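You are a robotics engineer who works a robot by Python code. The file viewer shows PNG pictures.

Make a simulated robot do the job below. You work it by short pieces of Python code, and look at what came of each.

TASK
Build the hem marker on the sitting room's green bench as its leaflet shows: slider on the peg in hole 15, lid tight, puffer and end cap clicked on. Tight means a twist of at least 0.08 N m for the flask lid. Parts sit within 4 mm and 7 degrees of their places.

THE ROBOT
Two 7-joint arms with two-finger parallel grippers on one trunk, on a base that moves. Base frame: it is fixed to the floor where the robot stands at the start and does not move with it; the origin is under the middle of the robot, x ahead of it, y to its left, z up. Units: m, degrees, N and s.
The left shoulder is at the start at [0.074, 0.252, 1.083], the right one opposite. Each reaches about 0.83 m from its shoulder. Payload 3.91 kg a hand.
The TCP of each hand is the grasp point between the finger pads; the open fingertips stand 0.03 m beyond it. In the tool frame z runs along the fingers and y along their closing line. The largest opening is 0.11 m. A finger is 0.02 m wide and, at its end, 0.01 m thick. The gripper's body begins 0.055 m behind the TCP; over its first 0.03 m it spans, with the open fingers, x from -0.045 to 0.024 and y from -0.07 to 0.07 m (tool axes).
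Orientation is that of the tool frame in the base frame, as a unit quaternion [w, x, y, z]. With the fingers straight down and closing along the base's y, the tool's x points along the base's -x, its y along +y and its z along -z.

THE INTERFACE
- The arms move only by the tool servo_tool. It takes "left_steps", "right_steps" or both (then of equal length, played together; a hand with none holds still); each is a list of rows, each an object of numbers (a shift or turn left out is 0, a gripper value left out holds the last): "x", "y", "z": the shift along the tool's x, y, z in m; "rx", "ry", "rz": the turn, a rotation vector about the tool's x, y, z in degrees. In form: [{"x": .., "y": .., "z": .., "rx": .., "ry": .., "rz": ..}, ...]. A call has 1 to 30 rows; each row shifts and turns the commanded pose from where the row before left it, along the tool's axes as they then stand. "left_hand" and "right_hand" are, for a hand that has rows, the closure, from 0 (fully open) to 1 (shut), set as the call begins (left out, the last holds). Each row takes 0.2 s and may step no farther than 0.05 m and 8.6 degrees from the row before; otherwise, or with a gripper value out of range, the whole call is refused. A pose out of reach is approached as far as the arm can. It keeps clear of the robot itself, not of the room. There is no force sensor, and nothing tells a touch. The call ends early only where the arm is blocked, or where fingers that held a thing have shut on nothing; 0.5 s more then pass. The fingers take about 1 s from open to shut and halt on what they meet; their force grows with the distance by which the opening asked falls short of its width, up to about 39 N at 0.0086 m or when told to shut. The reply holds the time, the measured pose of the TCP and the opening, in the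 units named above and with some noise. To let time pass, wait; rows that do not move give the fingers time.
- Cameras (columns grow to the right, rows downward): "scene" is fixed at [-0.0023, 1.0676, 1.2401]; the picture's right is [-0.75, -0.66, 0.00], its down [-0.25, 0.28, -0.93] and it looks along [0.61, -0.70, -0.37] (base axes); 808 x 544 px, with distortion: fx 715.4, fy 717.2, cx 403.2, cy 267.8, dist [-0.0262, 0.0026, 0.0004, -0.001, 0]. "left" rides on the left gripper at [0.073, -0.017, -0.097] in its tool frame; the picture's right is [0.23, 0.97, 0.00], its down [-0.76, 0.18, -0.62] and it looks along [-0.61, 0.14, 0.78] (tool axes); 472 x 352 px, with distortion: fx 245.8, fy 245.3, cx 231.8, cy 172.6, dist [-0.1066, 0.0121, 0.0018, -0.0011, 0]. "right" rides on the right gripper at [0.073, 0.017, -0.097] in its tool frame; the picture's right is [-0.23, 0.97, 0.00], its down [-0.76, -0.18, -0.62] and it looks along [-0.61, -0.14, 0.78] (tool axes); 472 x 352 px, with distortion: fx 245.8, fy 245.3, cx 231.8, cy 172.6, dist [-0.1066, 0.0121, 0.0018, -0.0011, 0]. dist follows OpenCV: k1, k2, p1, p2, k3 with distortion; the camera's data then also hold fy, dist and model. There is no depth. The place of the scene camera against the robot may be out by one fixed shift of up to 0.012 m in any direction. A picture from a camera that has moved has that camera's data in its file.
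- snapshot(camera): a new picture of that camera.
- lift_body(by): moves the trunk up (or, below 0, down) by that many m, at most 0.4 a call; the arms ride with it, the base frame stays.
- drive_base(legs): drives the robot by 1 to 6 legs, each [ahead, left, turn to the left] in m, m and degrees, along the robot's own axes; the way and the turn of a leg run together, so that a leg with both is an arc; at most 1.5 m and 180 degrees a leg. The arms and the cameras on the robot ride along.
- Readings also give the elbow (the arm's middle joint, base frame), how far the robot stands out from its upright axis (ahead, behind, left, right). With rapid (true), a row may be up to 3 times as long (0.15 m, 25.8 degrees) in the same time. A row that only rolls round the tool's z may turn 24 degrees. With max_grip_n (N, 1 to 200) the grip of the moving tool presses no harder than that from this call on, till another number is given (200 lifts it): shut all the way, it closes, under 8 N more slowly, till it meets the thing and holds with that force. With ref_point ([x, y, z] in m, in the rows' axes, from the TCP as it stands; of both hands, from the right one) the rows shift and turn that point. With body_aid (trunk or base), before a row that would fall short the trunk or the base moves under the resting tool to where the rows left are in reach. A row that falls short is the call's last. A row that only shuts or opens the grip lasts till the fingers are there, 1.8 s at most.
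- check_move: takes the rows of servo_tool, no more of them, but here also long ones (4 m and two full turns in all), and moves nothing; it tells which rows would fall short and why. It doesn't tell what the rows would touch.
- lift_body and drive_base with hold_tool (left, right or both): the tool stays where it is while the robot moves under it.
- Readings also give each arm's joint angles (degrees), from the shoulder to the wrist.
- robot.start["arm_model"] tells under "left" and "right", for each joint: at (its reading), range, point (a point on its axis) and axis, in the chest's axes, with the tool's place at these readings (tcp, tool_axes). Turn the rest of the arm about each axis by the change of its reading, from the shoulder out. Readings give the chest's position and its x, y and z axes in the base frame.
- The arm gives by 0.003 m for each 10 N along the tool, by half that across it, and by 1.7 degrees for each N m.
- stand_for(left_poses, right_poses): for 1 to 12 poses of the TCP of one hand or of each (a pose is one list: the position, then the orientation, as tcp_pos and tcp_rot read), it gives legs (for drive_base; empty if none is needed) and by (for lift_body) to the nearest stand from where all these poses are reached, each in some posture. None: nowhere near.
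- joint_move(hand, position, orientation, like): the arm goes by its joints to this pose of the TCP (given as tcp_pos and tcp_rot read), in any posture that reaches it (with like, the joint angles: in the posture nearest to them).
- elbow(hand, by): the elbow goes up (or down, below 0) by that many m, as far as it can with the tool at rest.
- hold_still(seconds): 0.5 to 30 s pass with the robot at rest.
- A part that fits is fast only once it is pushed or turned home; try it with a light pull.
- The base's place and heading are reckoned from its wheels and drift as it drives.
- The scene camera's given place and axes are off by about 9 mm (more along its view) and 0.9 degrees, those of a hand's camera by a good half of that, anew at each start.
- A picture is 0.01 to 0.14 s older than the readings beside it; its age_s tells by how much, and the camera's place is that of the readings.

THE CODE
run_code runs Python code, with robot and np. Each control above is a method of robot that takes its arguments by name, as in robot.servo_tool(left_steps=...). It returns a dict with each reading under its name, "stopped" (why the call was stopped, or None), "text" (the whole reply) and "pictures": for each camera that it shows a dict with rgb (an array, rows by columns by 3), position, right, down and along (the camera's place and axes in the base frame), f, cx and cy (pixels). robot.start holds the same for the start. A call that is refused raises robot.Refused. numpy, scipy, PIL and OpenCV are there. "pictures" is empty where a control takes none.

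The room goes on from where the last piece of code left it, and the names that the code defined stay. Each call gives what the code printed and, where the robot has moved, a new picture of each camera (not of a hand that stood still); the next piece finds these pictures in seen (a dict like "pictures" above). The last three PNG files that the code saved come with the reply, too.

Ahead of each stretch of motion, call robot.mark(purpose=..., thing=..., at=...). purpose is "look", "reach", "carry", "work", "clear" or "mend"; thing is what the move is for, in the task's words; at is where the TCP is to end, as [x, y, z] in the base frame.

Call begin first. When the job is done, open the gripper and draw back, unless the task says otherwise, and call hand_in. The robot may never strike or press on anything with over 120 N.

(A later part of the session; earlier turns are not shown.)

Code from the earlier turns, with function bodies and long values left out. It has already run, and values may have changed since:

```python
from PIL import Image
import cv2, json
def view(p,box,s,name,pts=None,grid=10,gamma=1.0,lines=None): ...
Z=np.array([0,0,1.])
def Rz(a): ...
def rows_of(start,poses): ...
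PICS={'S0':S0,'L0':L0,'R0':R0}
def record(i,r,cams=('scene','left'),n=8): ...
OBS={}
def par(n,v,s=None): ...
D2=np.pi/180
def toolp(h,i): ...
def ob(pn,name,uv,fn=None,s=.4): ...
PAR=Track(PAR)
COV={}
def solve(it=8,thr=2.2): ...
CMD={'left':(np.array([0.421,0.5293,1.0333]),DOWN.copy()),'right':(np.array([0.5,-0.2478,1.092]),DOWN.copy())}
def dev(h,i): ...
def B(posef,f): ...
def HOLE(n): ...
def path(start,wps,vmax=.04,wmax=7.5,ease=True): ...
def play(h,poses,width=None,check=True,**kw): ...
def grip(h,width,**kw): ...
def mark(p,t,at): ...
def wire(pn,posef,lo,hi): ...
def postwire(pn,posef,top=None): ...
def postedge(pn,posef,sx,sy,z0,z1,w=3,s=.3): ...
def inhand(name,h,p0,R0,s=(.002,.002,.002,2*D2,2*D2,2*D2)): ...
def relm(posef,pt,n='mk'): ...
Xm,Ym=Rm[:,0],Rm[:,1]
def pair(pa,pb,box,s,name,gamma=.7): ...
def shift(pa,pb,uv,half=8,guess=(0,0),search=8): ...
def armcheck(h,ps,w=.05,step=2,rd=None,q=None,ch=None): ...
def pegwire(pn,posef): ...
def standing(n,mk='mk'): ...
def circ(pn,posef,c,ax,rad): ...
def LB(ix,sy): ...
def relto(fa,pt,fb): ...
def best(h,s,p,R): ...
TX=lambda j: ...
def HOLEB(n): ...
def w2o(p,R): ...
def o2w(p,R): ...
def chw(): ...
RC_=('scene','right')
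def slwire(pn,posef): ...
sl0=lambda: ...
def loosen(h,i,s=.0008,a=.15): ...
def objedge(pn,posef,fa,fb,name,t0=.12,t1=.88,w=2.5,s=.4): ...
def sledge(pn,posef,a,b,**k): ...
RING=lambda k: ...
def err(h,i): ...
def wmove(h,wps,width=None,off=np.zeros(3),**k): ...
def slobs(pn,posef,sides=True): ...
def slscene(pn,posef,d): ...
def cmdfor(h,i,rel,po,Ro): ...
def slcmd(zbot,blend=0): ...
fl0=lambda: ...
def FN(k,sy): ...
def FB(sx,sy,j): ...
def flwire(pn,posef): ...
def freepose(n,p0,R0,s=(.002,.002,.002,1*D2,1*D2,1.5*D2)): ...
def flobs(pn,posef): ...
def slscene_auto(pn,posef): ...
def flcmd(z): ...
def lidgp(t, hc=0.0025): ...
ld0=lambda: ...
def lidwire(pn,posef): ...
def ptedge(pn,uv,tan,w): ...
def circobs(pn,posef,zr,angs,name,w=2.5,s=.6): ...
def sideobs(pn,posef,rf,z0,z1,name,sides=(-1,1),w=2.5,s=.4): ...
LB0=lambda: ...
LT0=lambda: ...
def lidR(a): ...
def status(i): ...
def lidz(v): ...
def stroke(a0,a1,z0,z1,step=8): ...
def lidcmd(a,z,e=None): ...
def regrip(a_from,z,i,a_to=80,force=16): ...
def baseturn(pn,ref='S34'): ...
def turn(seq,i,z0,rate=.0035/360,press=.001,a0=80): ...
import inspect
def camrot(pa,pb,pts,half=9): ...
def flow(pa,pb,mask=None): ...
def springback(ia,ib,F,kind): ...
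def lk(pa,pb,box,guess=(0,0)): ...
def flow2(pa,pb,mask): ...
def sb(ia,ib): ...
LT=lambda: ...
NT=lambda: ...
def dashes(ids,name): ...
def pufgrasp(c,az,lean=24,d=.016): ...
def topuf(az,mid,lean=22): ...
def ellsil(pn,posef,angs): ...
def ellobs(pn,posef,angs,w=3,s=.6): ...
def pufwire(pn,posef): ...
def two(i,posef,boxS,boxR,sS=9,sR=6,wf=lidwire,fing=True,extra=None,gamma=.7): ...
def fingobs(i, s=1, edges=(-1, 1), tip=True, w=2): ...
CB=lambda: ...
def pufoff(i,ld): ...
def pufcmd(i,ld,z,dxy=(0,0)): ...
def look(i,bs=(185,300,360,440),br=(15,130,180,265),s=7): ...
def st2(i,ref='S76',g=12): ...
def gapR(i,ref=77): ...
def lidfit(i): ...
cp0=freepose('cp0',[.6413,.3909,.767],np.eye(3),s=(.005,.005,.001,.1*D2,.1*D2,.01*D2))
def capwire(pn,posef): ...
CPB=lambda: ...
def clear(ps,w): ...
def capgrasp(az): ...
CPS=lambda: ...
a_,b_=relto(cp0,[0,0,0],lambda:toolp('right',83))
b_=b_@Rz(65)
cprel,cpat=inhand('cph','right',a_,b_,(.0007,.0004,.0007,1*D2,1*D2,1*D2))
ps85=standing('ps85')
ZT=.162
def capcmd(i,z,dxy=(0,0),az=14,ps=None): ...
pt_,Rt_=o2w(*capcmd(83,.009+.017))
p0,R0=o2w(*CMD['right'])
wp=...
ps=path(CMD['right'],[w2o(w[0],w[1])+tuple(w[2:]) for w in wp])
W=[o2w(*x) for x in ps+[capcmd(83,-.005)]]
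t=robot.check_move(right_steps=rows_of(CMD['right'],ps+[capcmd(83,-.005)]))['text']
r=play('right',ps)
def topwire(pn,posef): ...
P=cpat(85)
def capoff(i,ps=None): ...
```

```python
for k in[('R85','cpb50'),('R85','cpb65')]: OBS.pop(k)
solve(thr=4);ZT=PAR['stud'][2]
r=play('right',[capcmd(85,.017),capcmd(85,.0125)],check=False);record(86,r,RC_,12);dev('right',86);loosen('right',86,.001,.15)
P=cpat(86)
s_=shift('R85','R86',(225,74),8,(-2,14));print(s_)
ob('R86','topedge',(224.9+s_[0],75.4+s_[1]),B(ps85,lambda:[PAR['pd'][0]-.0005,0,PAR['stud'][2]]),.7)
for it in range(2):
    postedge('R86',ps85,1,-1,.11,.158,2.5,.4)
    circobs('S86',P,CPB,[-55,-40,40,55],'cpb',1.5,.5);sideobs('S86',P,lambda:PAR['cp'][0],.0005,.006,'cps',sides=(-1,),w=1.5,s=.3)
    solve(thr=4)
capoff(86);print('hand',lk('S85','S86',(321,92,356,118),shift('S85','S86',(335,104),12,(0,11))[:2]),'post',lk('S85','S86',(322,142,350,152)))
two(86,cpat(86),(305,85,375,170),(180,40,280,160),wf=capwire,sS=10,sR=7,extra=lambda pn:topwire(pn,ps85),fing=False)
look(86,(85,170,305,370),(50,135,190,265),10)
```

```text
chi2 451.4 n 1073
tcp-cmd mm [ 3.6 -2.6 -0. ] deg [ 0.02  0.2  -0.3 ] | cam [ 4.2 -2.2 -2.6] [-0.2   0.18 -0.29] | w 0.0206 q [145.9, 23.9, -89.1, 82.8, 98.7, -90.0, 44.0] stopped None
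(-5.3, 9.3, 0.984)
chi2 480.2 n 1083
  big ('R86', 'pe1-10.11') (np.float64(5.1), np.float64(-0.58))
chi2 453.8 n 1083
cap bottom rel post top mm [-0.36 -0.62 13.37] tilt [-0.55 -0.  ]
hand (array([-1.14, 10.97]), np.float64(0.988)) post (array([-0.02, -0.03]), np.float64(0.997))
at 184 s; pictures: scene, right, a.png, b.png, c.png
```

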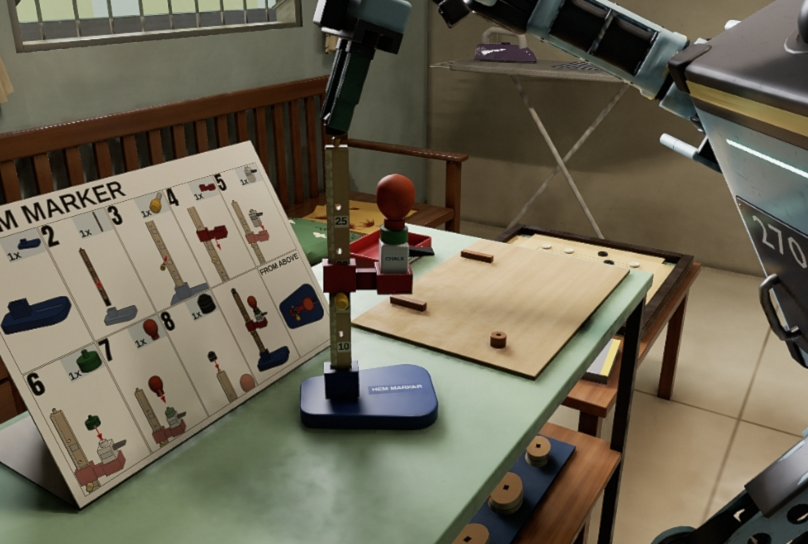

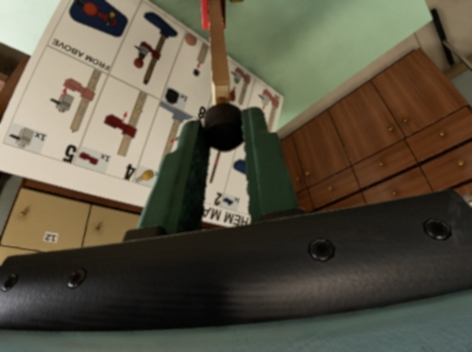

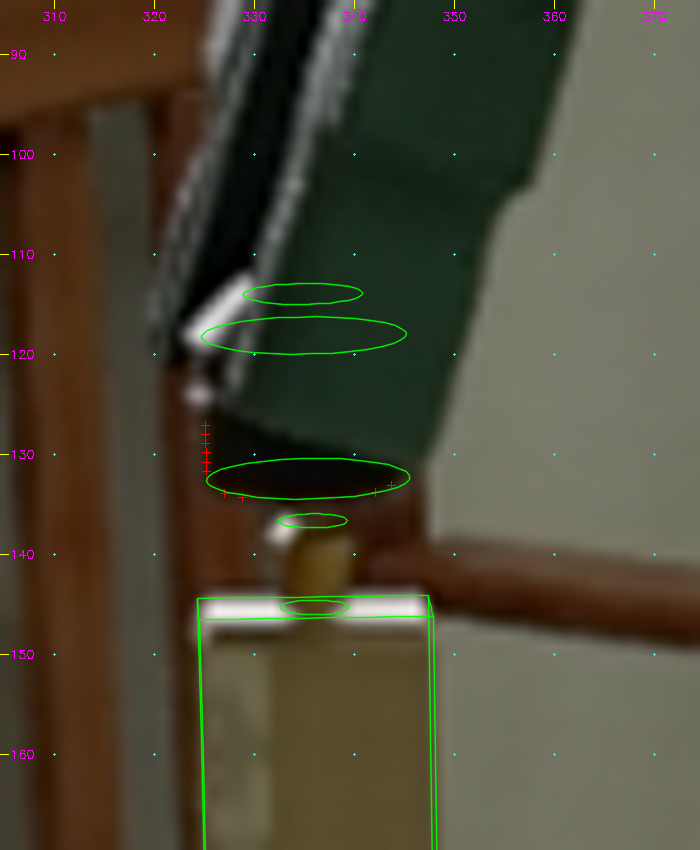

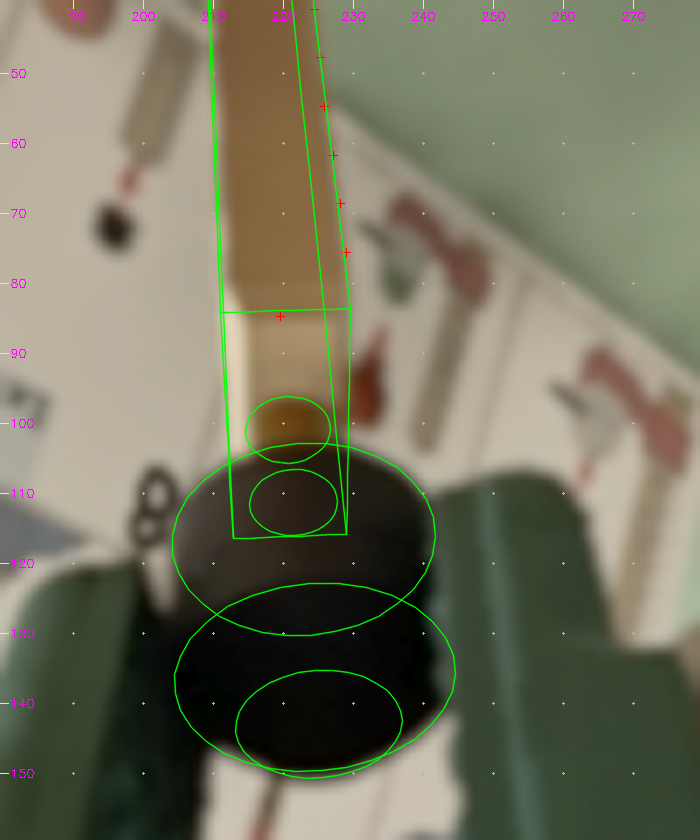

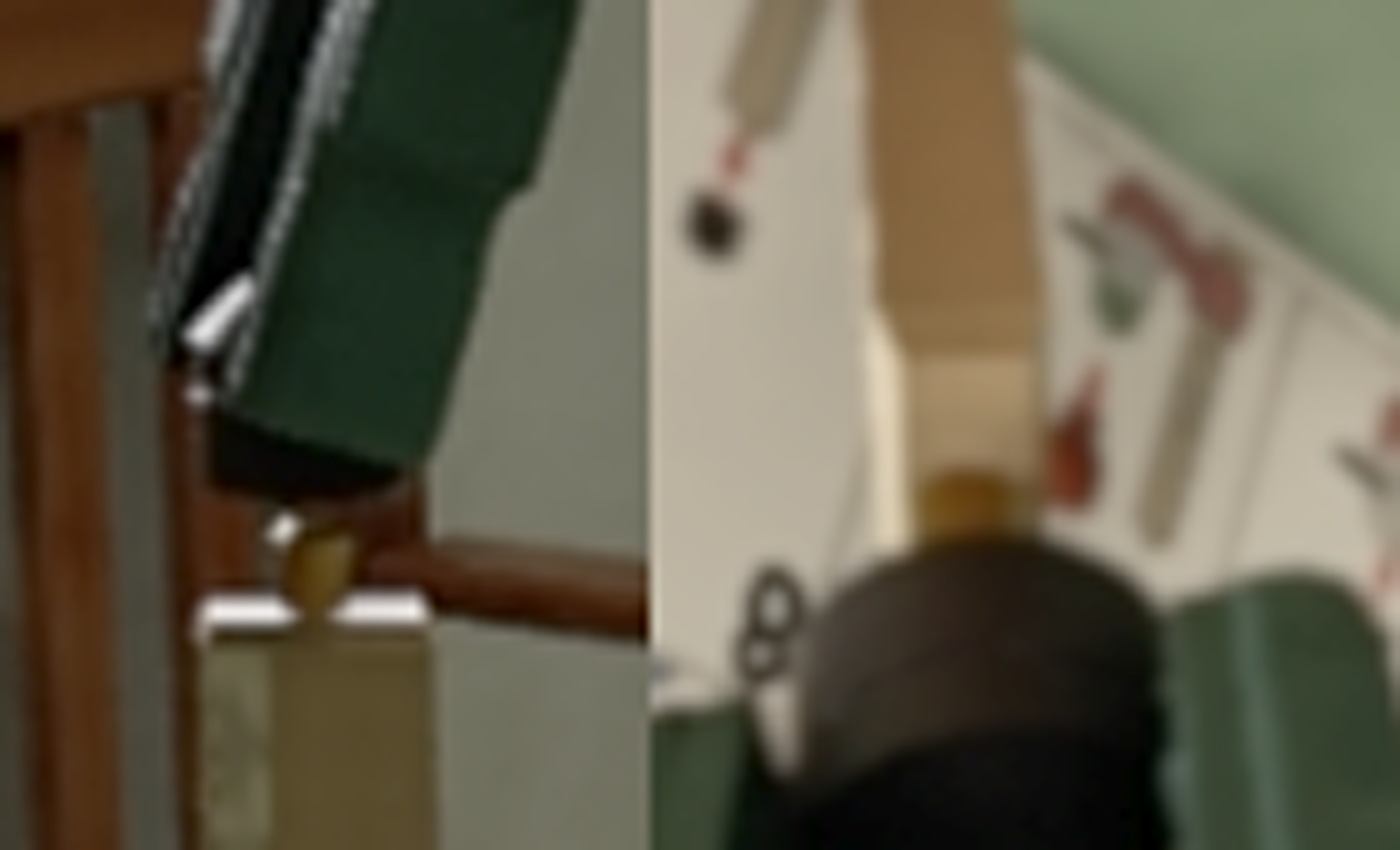

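```python
mark('work','end cap',capcmd(86,0)[0])
DC=(-.0002,0)
r=play('right',[capcmd(86,z,DC) for z in(.0108,.0085,.0055,.0025,0)],check=False);record(87,r,RC_,12);dev('right',87)
def st3(i,g=13):
    pn=f'S{i}';print('hand',lk('S86',pn,(321,100,356,124),shift('S86',pn,(335,112),12,(0,g))[:2]),'25',lk('S86',pn,(328,200,348,228),shift('S86',pn,(338,214),12)[:2]),'cup',lk('S86',pn,(402,280,414,297),shift('S86',pn,(408,290),7)[:2]),baseturn(pn),'cap in hand',lk('R86',f'R{i}',(212,143,238,155)))
st3(87);look(87,(100,185,305,370),(70,155,190,265),10)
```

```text
tcp-cmd mm [ 3.3 -1.5  1.3] deg [-0.03  0.06 -0.23] | cam [ 2.4 -3.5 -0.3] [-0.22  0.25 -0.18] | w 0.0206 q [144.9, 24.7, -89.3, 84.7, 97.4, -88.8, 44.4] stopped None
hand (array([-0.25, 11.64]), np.float64(0.986)) 25 (array([-0.55, -0.05]), np.float64(0.996)) cup (array([-0.28, -0.09]), np.float64(0.999)) (np.float64(-0.2), np.float64(0.4)) cap in hand (array([ 0.68, -0.05]), np.float64(0.996))
at 185 s; pictures: scene, right, c.png
```

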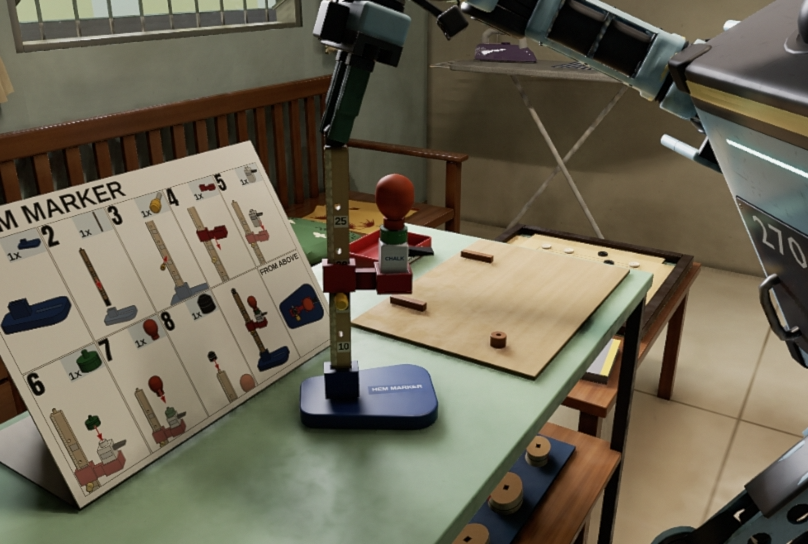

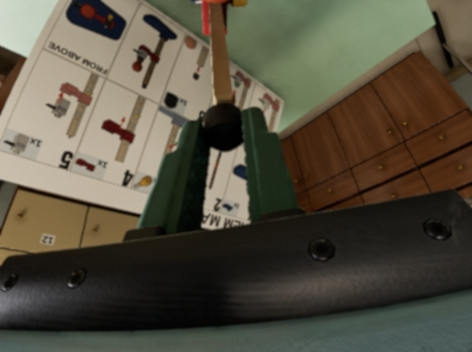

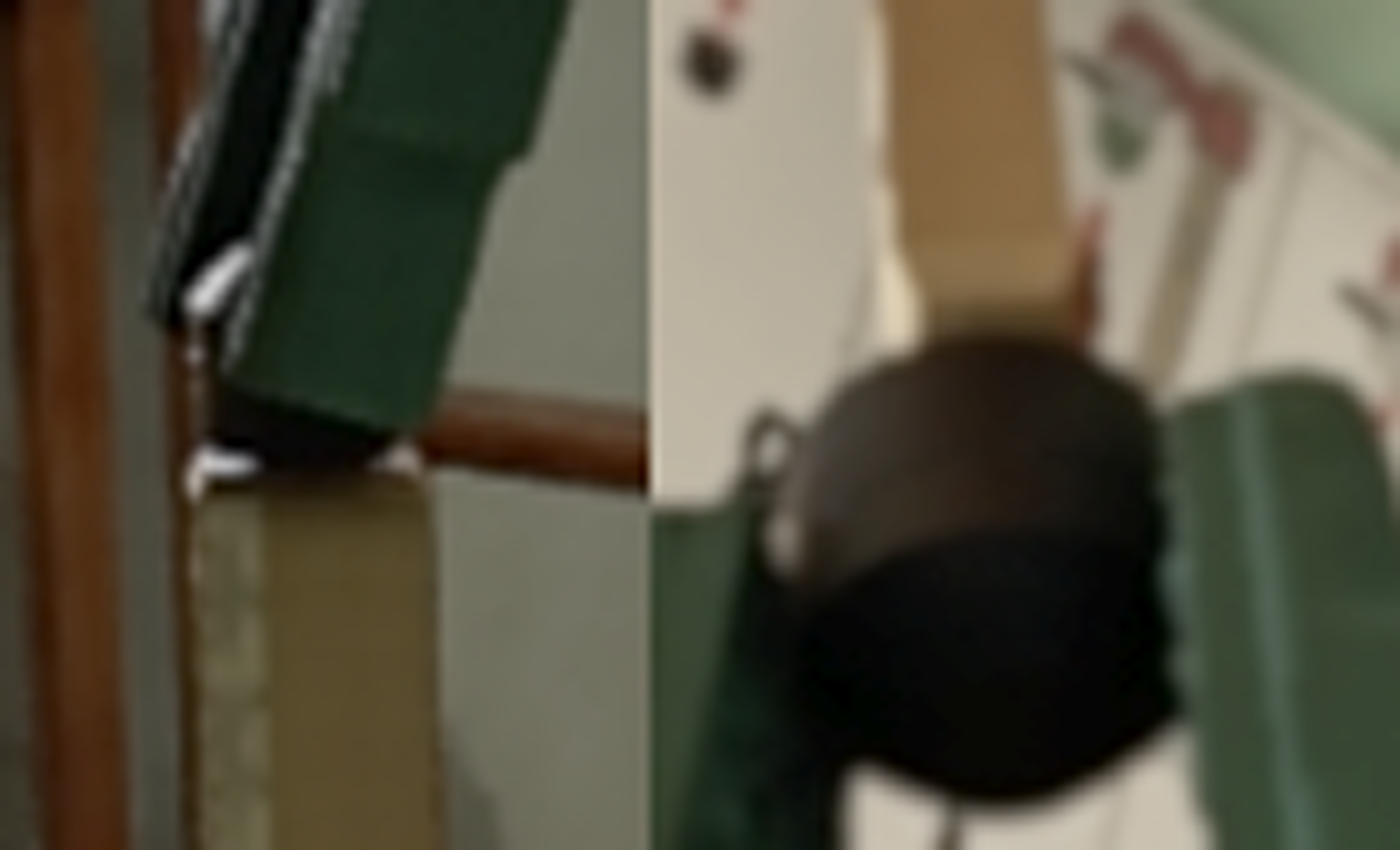

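```python
r=play('right',[capcmd(86,z,DC) for z in(-.002,-.0042,-.006)],check=False);record(88,r,RC_,12);dev('right',88)
st3(88);look(88,(100,185,305,370),(70,155,190,265),10)
print('post in R',lk('R87','R88',(216,88,230,99)),lk('R87','R88',(200,2,250,20)))
pair('S87','S88',(315,115,360,160),14,'a.png')
```

```text
tcp-cmd mm [ 2.6 -1.6  5.4] deg [ 0.2  -0.06 -0.33] | cam [ 4.6 -1.8  4.3] [ 0.12  0.1  -0.31] | w 0.0206 q [144.6, 24.9, -89.2, 85.1, 97.0, -88.4, 44.7] stopped None
hand (array([ 0.56, 12.79]), np.float64(0.993)) 25 (array([-0.48,  0.11]), np.float64(0.994)) cup (array([-0.23, -0.01]), np.float64(0.999)) (np.float64(-0.2), np.float64(0.4)) cap in hand (array([ 0.39, -0.03]), np.float64(0.999))
post in R (array([-0.05,  2.23]), np.float64(0.981)) (array([-0.58,  0.21]), np.float64(0.964))
at 186 s; pictures: scene, c.png, a.png
```

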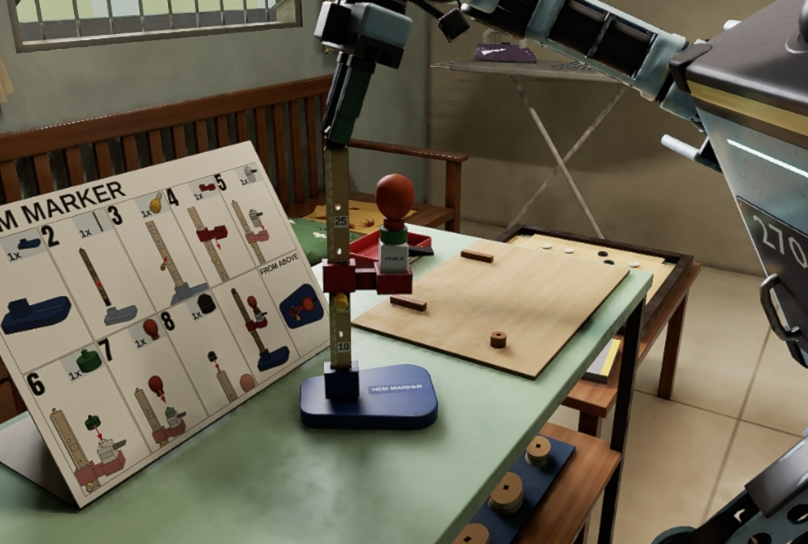

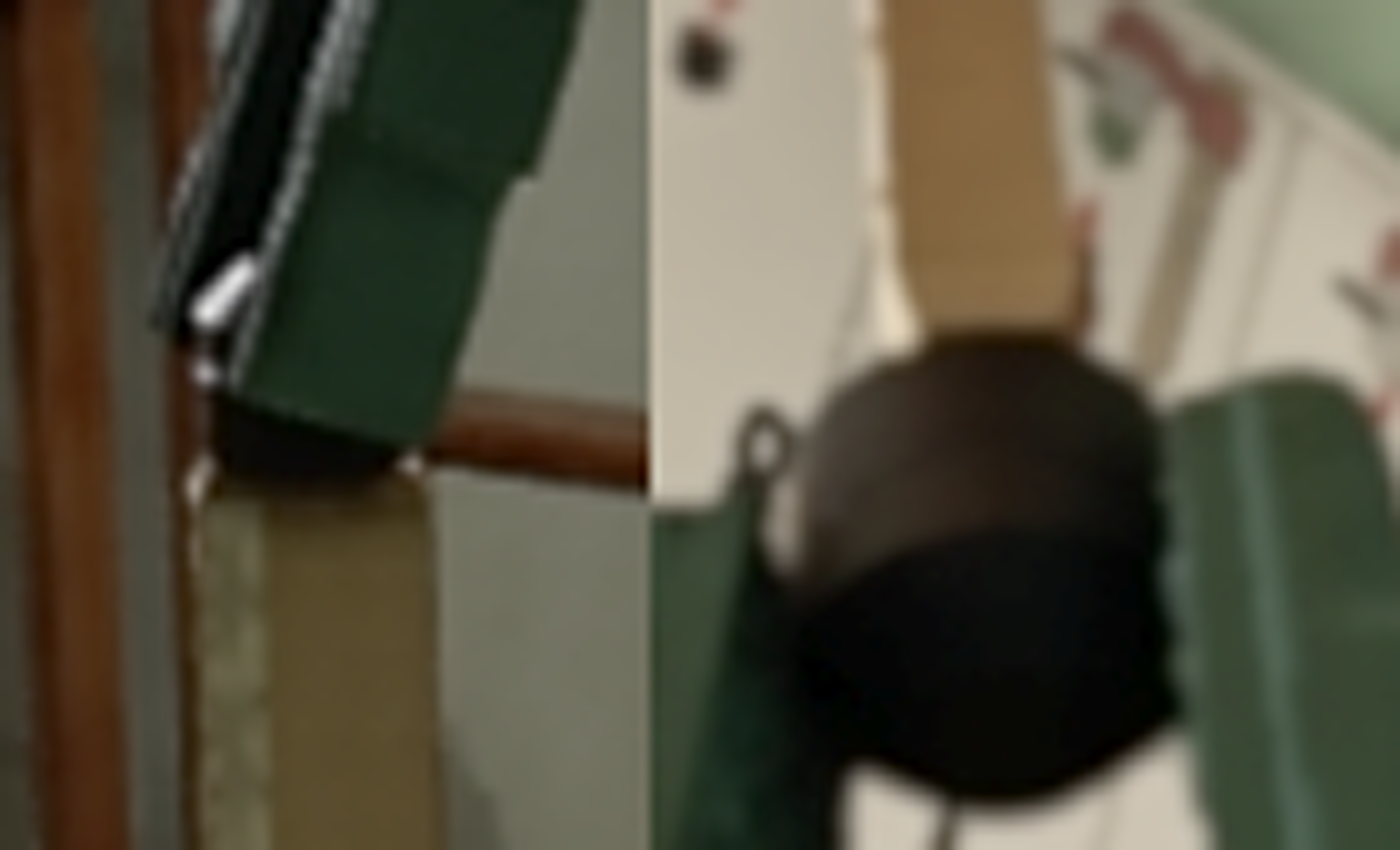

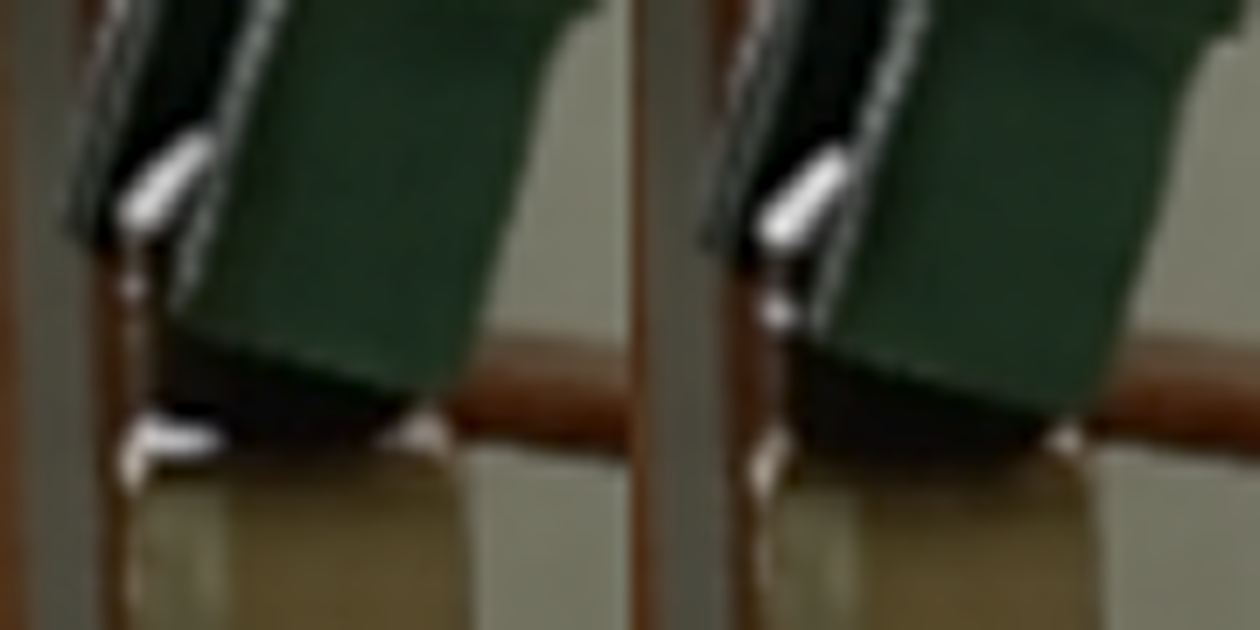

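```python
r=play('right',[capcmd(86,z,DC) for z in(-.002,.002,.0042)],check=False);record(89,r,RC_,12);dev('right',89)
st3(89,9);look(89,(100,185,305,370),(70,155,190,265),10)
print('post in R',lk('R88','R89',(216,90,230,100)),lk('R88','R89',(200,2,250,20)))
pair('S88','S89',(290,110,460,440),3,'a.png')
```

```text
tcp-cmd mm [ 2.8 -0.3 -0.9] deg [-0.31  0.31 -0.28] | cam [ 1.3 -1.4 -2.4] [-0.47  0.18 -0.25] | w 0.0206 q [144.8, 24.4, -88.9, 84.1, 97.5, -89.3, 44.1] stopped None
hand (array([-0.59,  9.64]), np.float64(0.984)) 25 (array([-1.02, -2.89]), np.float64(0.975)) cup (array([-0.39, -3.  ]), np.float64(0.997)) (np.float64(-0.1), np.float64(0.2)) cap in hand (array([ 0.36, -0.01]), np.float64(0.999))
post in R (array([ 0.32, -0.11]), np.float64(0.964)) (array([0.47, 1.03]), np.float64(0.964))
at 187 s; pictures: scene, right, c.png, a.png
```

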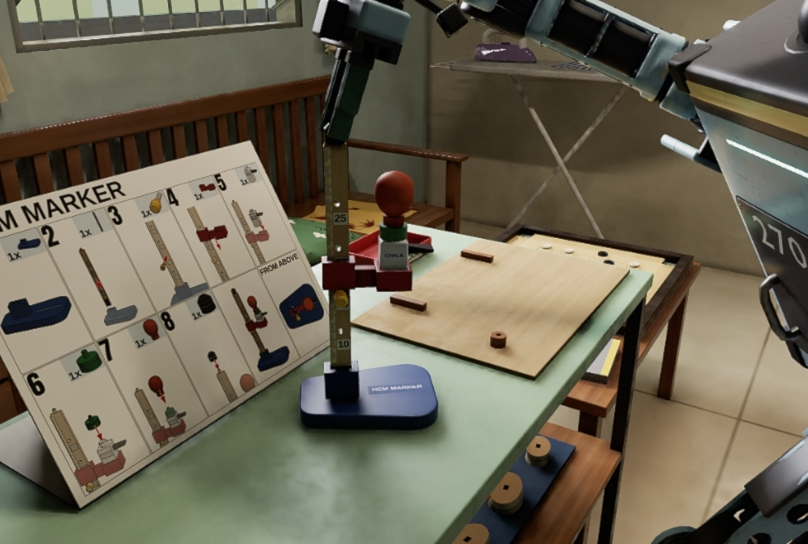

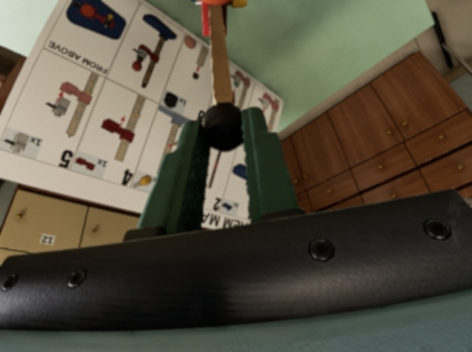

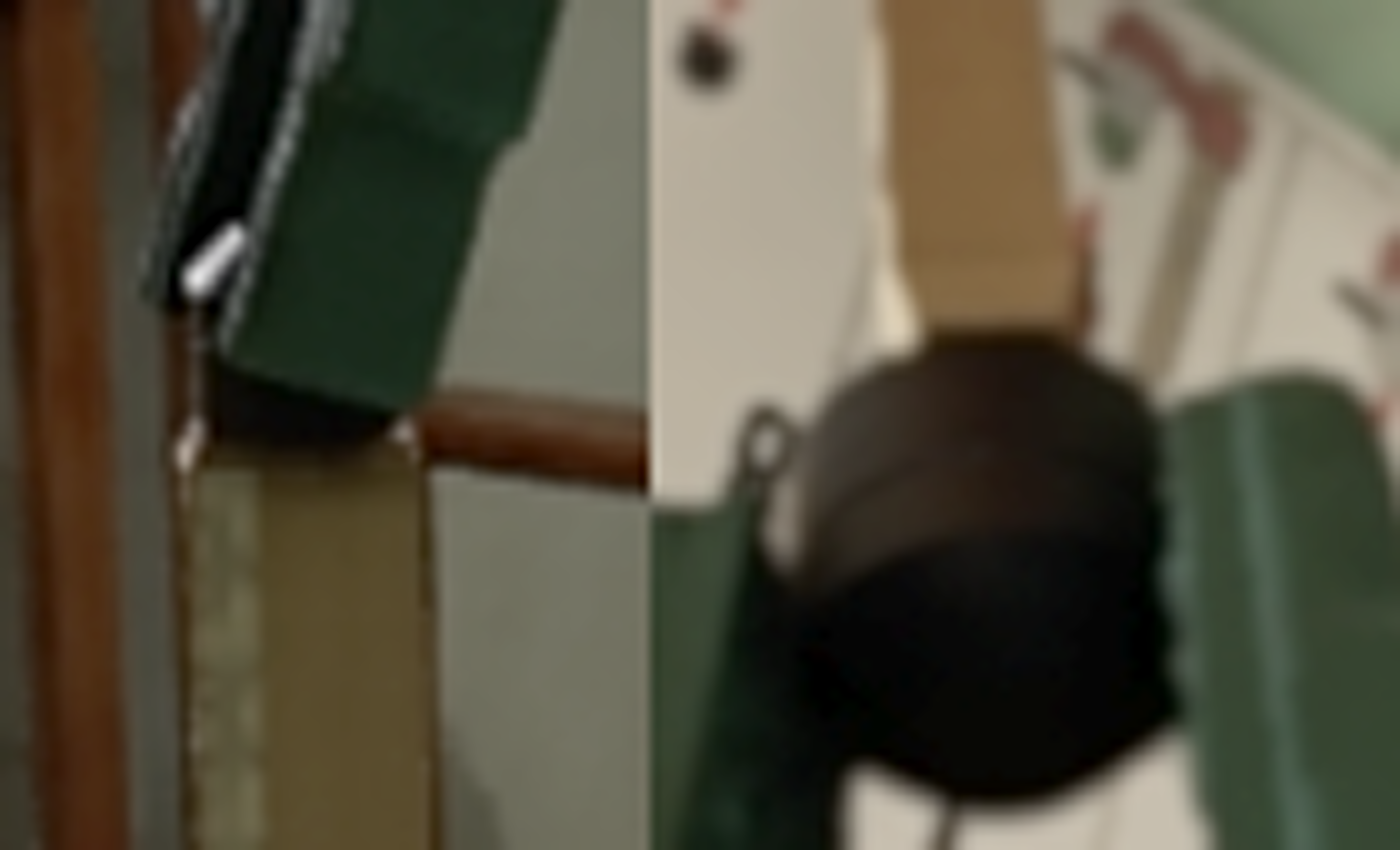

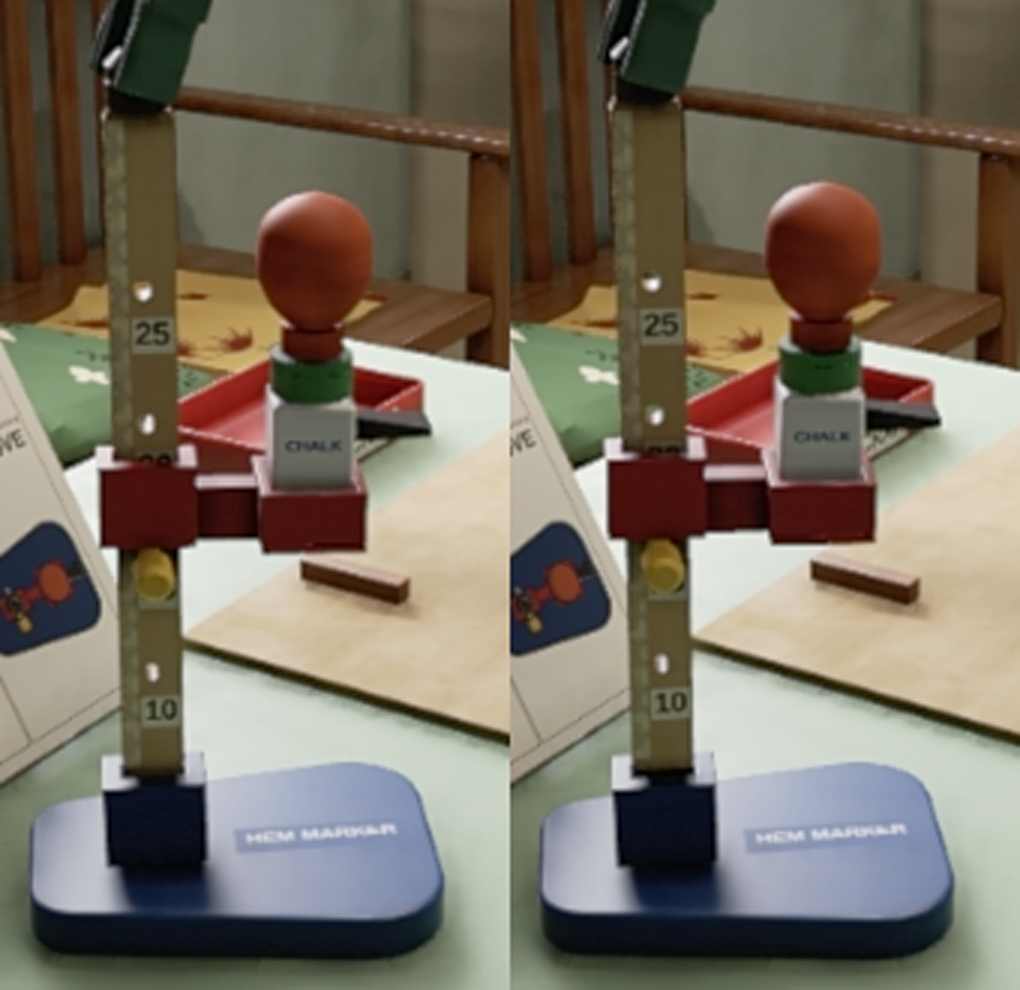

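```python
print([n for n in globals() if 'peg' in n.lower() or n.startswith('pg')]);print(PAR['pgd'],PAR['pgp'])
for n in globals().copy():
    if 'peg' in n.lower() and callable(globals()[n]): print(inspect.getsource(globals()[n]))
print([k for k in PICS if k[0]=='R'])
```

```text
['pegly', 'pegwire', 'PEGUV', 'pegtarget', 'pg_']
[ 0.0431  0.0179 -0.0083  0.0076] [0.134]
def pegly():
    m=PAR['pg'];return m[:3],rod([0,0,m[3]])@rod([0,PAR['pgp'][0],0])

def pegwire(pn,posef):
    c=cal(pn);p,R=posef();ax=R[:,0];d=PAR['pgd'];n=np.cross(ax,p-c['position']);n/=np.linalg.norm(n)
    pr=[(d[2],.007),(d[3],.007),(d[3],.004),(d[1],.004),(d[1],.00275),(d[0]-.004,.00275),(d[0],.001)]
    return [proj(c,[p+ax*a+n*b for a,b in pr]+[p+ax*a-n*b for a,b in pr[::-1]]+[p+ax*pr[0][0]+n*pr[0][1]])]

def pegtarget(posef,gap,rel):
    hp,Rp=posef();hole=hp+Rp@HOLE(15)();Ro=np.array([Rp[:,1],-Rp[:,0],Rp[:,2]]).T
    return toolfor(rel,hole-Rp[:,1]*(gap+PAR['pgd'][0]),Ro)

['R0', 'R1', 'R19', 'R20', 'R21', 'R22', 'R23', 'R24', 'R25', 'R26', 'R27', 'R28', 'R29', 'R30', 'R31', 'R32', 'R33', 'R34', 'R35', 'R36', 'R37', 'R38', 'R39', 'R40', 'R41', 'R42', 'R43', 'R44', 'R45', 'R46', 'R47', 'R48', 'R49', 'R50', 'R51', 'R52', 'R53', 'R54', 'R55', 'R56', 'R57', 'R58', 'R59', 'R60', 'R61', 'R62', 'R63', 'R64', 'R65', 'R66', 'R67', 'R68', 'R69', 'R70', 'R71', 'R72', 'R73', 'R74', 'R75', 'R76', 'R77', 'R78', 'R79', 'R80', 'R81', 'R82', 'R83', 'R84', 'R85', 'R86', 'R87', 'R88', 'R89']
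at 187 s; pictures: none, as the robot has not moved
```

```python
def pegseat(ps,gap=0):
    def f():
        hp,Rp=ps();hole=hp+Rp@HOLE(15)();Ro=np.array([Rp[:,1],-Rp[:,0],Rp[:,2]]).T;return hole-Rp[:,1]*(gap+PAR['pgd'][1]),Ro
    return f
view(PICS['R76'],(215,40,285,100),12,'a.png',lines=pegwire('R76',pegseat(ps85))+postwire('R76',ps85),gamma=.7)
view(PICS['R70'],(255,0,340,85),10,'b.png',lines=pegwire('R70',pegseat(ps85))+postwire('R70',ps85),gamma=.6)
x=np.hstack([PICS[k]['rgb'][0:85,255:340] for k in('R44','R50','R70','R71')]);Image.fromarray(cv2.resize((255*(x/255.)**.6).astype(np.uint8),None,fx=5,fy=5,interpolation=cv2.INTER_CUBIC)).save('c.png')
```

```text
at 187 s; pictures: a.png, b.png, c.png
```

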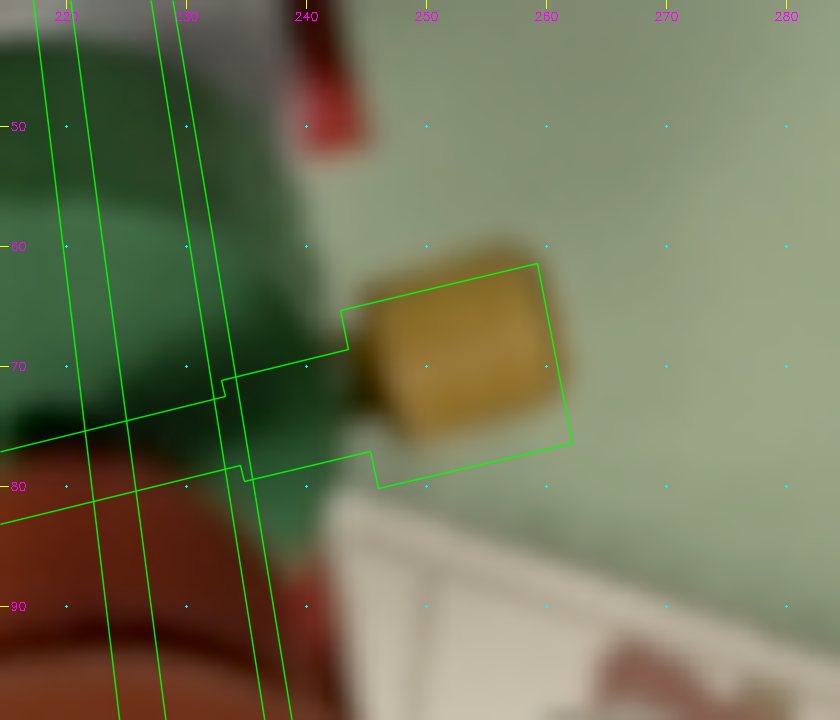

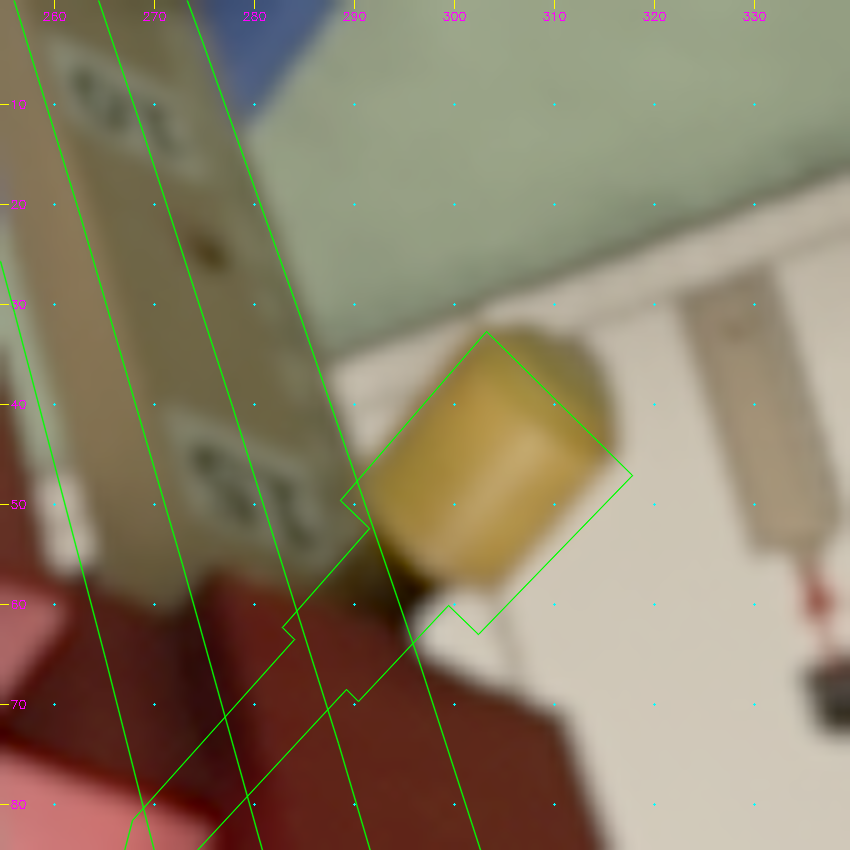

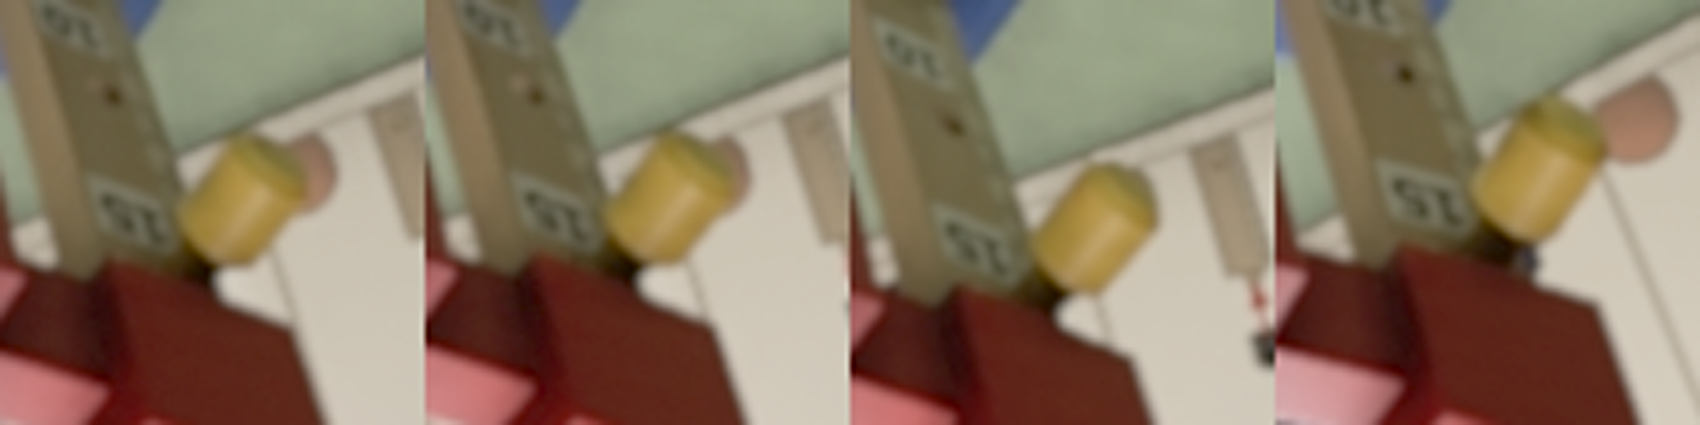

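```python
p,R=pegseat(ps85)()
pg76=freepose('pg76',p+R[:,0]*(PAR['pgd'][1]+PAR['pd'][1]),R,s=(.003,.0005,.0005,.1*D2,4*D2,4*D2))
K0=-PAR['pd'][1]-PAR['pgd'][1]
def knobwire(pn,posef): return sum([circ(pn,posef,[K0+PAR['pgd'][k],0,0],0,.0068) for k in(2,3)],[])
ob('R76','knob',(253.4,67.9),B(pg76,lambda:[K0+(PAR['pgd'][2]+PAR['pgd'][3])/2,0,0]),.5)
ob('R75','knob',(254.6,60.2),B(pg76,lambda:[K0+(PAR['pgd'][2]+PAR['pgd'][3])/2,0,0]),.5)
ob('S76','knob',(340.6,300.9),B(pg76,lambda:[K0+(PAR['pgd'][2]+PAR['pgd'][3])/2,0,0]),.4)
solve(thr=4);a,b=relto(pg76,[0,0,0],ps85);print(a*1000,np.degrees(np.arcsin(b[[0,2],0])),COV['pg76'])
two(76,pg76,(320,280,362,320),(235,48,275,88),wf=knobwire,sS=16,sR=16,fing=False)
x=np.hstack([PICS[k]['rgb'][280:320,322:358] for k in('S19','S34','S52','S76','S88')]);Image.fromarray(cv2.resize((255*(x/255.)**.6).astype(np.uint8),None,fx=9,fy=9,interpolation=cv2.INTER_CUBIC)).save('c.png')
for k in('S19','S34','S52','S76','S88'): print(k,lk('S34',k,(333,296,349,311)),lk('S34',k,(334,326,350,352)))
```

```text
chi2 456.6 n 1089
[ 0.1069 -1.1846 -0.1733] [-2.3191  3.8832] [0.001  0.0005 0.0005 0.0017 0.0288 0.0265]
S19 (array([-1.57,  0.21]), np.float64(0.913)) (array([-0.75,  0.32]), np.float64(0.977))
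S34 (array([0., 0.]), np.float64(1.0)) (array([0., 0.]), np.float64(1.0))
S52 (array([-0.66,  0.12]), np.float64(0.692)) (array([-0.02,  0.09]), np.float64(0.998))
S76 (array([-0.5 ,  0.06]), np.float64(0.612)) (array([-0.11,  0.3 ]), np.float64(0.986))
S88 (array([-0.42,  0.6 ]), np.float64(0.654)) (array([-0.1 ,  0.33]), np.float64(0.983))
at 187 s; pictures: a.png, b.png, c.png
```

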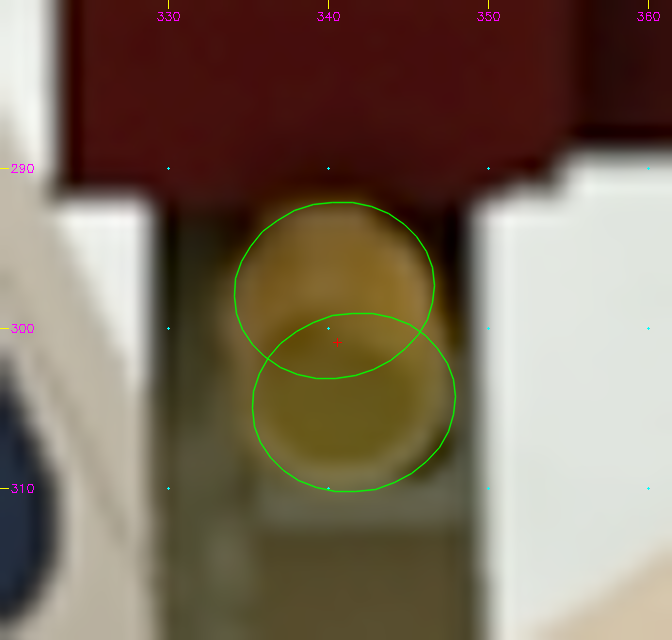

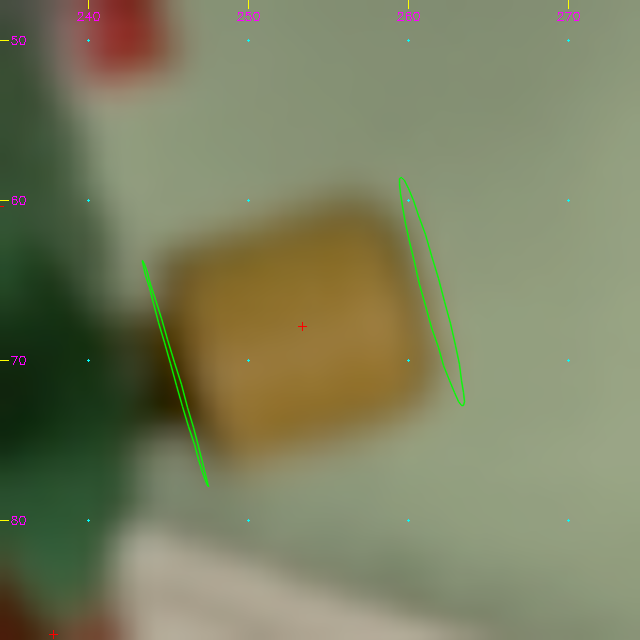

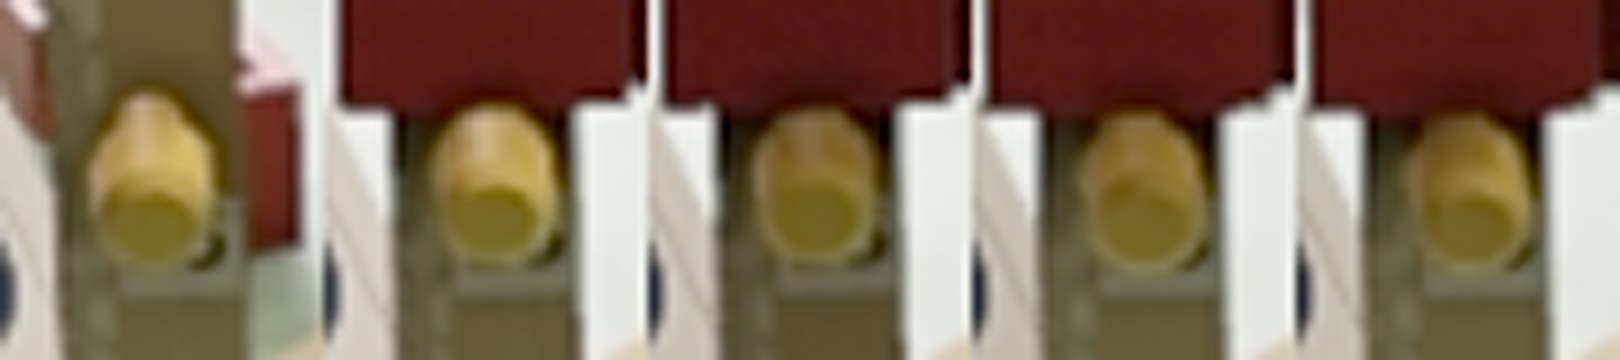

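```python
dn=capcmd(86,-.0008,DC);p0,R0=o2w(*dn)
wp=[(p0-R0[:,2]*.02,R0,.02),(p0-R0[:,2]*.05+Xm*.008,R0,.03),(p0+Z*.06+Xm*.055+Ym*.15,R0,.04)]
ps=path(dn,[w2o(w[0],w[1])+tuple(w[2:]) for w in wp]);W=[o2w(*x) for x in ps];clear(W,.05)
t=robot.check_move(right_steps=rows_of(CMD['right'],[dn]+ps))['text'];print(t)
if 'every row is in reach' in t:
    play('right',[capcmd(86,.001,DC),dn],check=False)
    mark('clear','end cap',ps[-1][0])
    grip('right',.05)
    r=play('right',ps);record(90,r,('scene','right','left'),12);dev('right',90)
    for n,bx in[('25',(328,200,348,228)),('10',(334,326,350,352)),('sleeve',(318,255,330,295)),('cup',(402,280,414,297)),('chalk',(384,255,404,263)),('bulb',(373,172,418,215)),('peg',(333,296,349,311))]: print(n,lk('S86','S90',bx))
    print(baseturn('S90'))
    view(PICS['S90'],(270,105,470,440),3,'a.png',grid=0,gamma=.8)
    x=np.hstack([PICS['S90']['rgb'][115:175,305:365],PICS['S90']['rgb'][200:260,365:425]]);Image.fromarray(cv2.resize((255*(x/255.)**.7).astype(np.uint8),None,fx=11,fy=11,interpolation=cv2.INTER_CUBIC)).save('b.png')
    Image.fromarray(np.vstack([robot.start['pictures']['scene']['rgb'],PICS['S90']['rgb']])).save('c.png')
```

```text
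leaflet/flask/bulb/post mm
[[230 244 263 264 258 244 223 212]
 [100 119 140 145 148 152 167 178]
 [ 63  74  88  90  93 103 127 144]
 [ 16  29  49  58  65  79 109 129]]
every row is in reach
tcp-cmd mm [3.  0.8 0.9] deg [ 0.07  0.12 -0.22] | cam [ 2.2 -1.4 -1. ] [-0.05  0.16 -0.29] | w 0.0499 q [151.0, 46.3, -85.6, 94.3, 102.7, -97.9, 34.0] stopped None
25 (array([ 0.1 , -0.07]), np.float64(0.999))
10 (array([0.03, 0.08]), np.float64(0.998))
sleeve (array([0.04, 0.02]), np.float64(0.999))
cup (array([ 0.13, -0.  ]), np.float64(0.999))
chalk (array([ 0.1 , -0.02]), np.float64(0.994))
bulb (array([-0.15,  0.39]), np.float64(0.956))
peg (array([ 0.28, -0.65]), np.float64(0.74))
(np.float64(-0.1), np.float64(0.2))
at 190 s; pictures: scene, right, a.png, b.png, c.png
```

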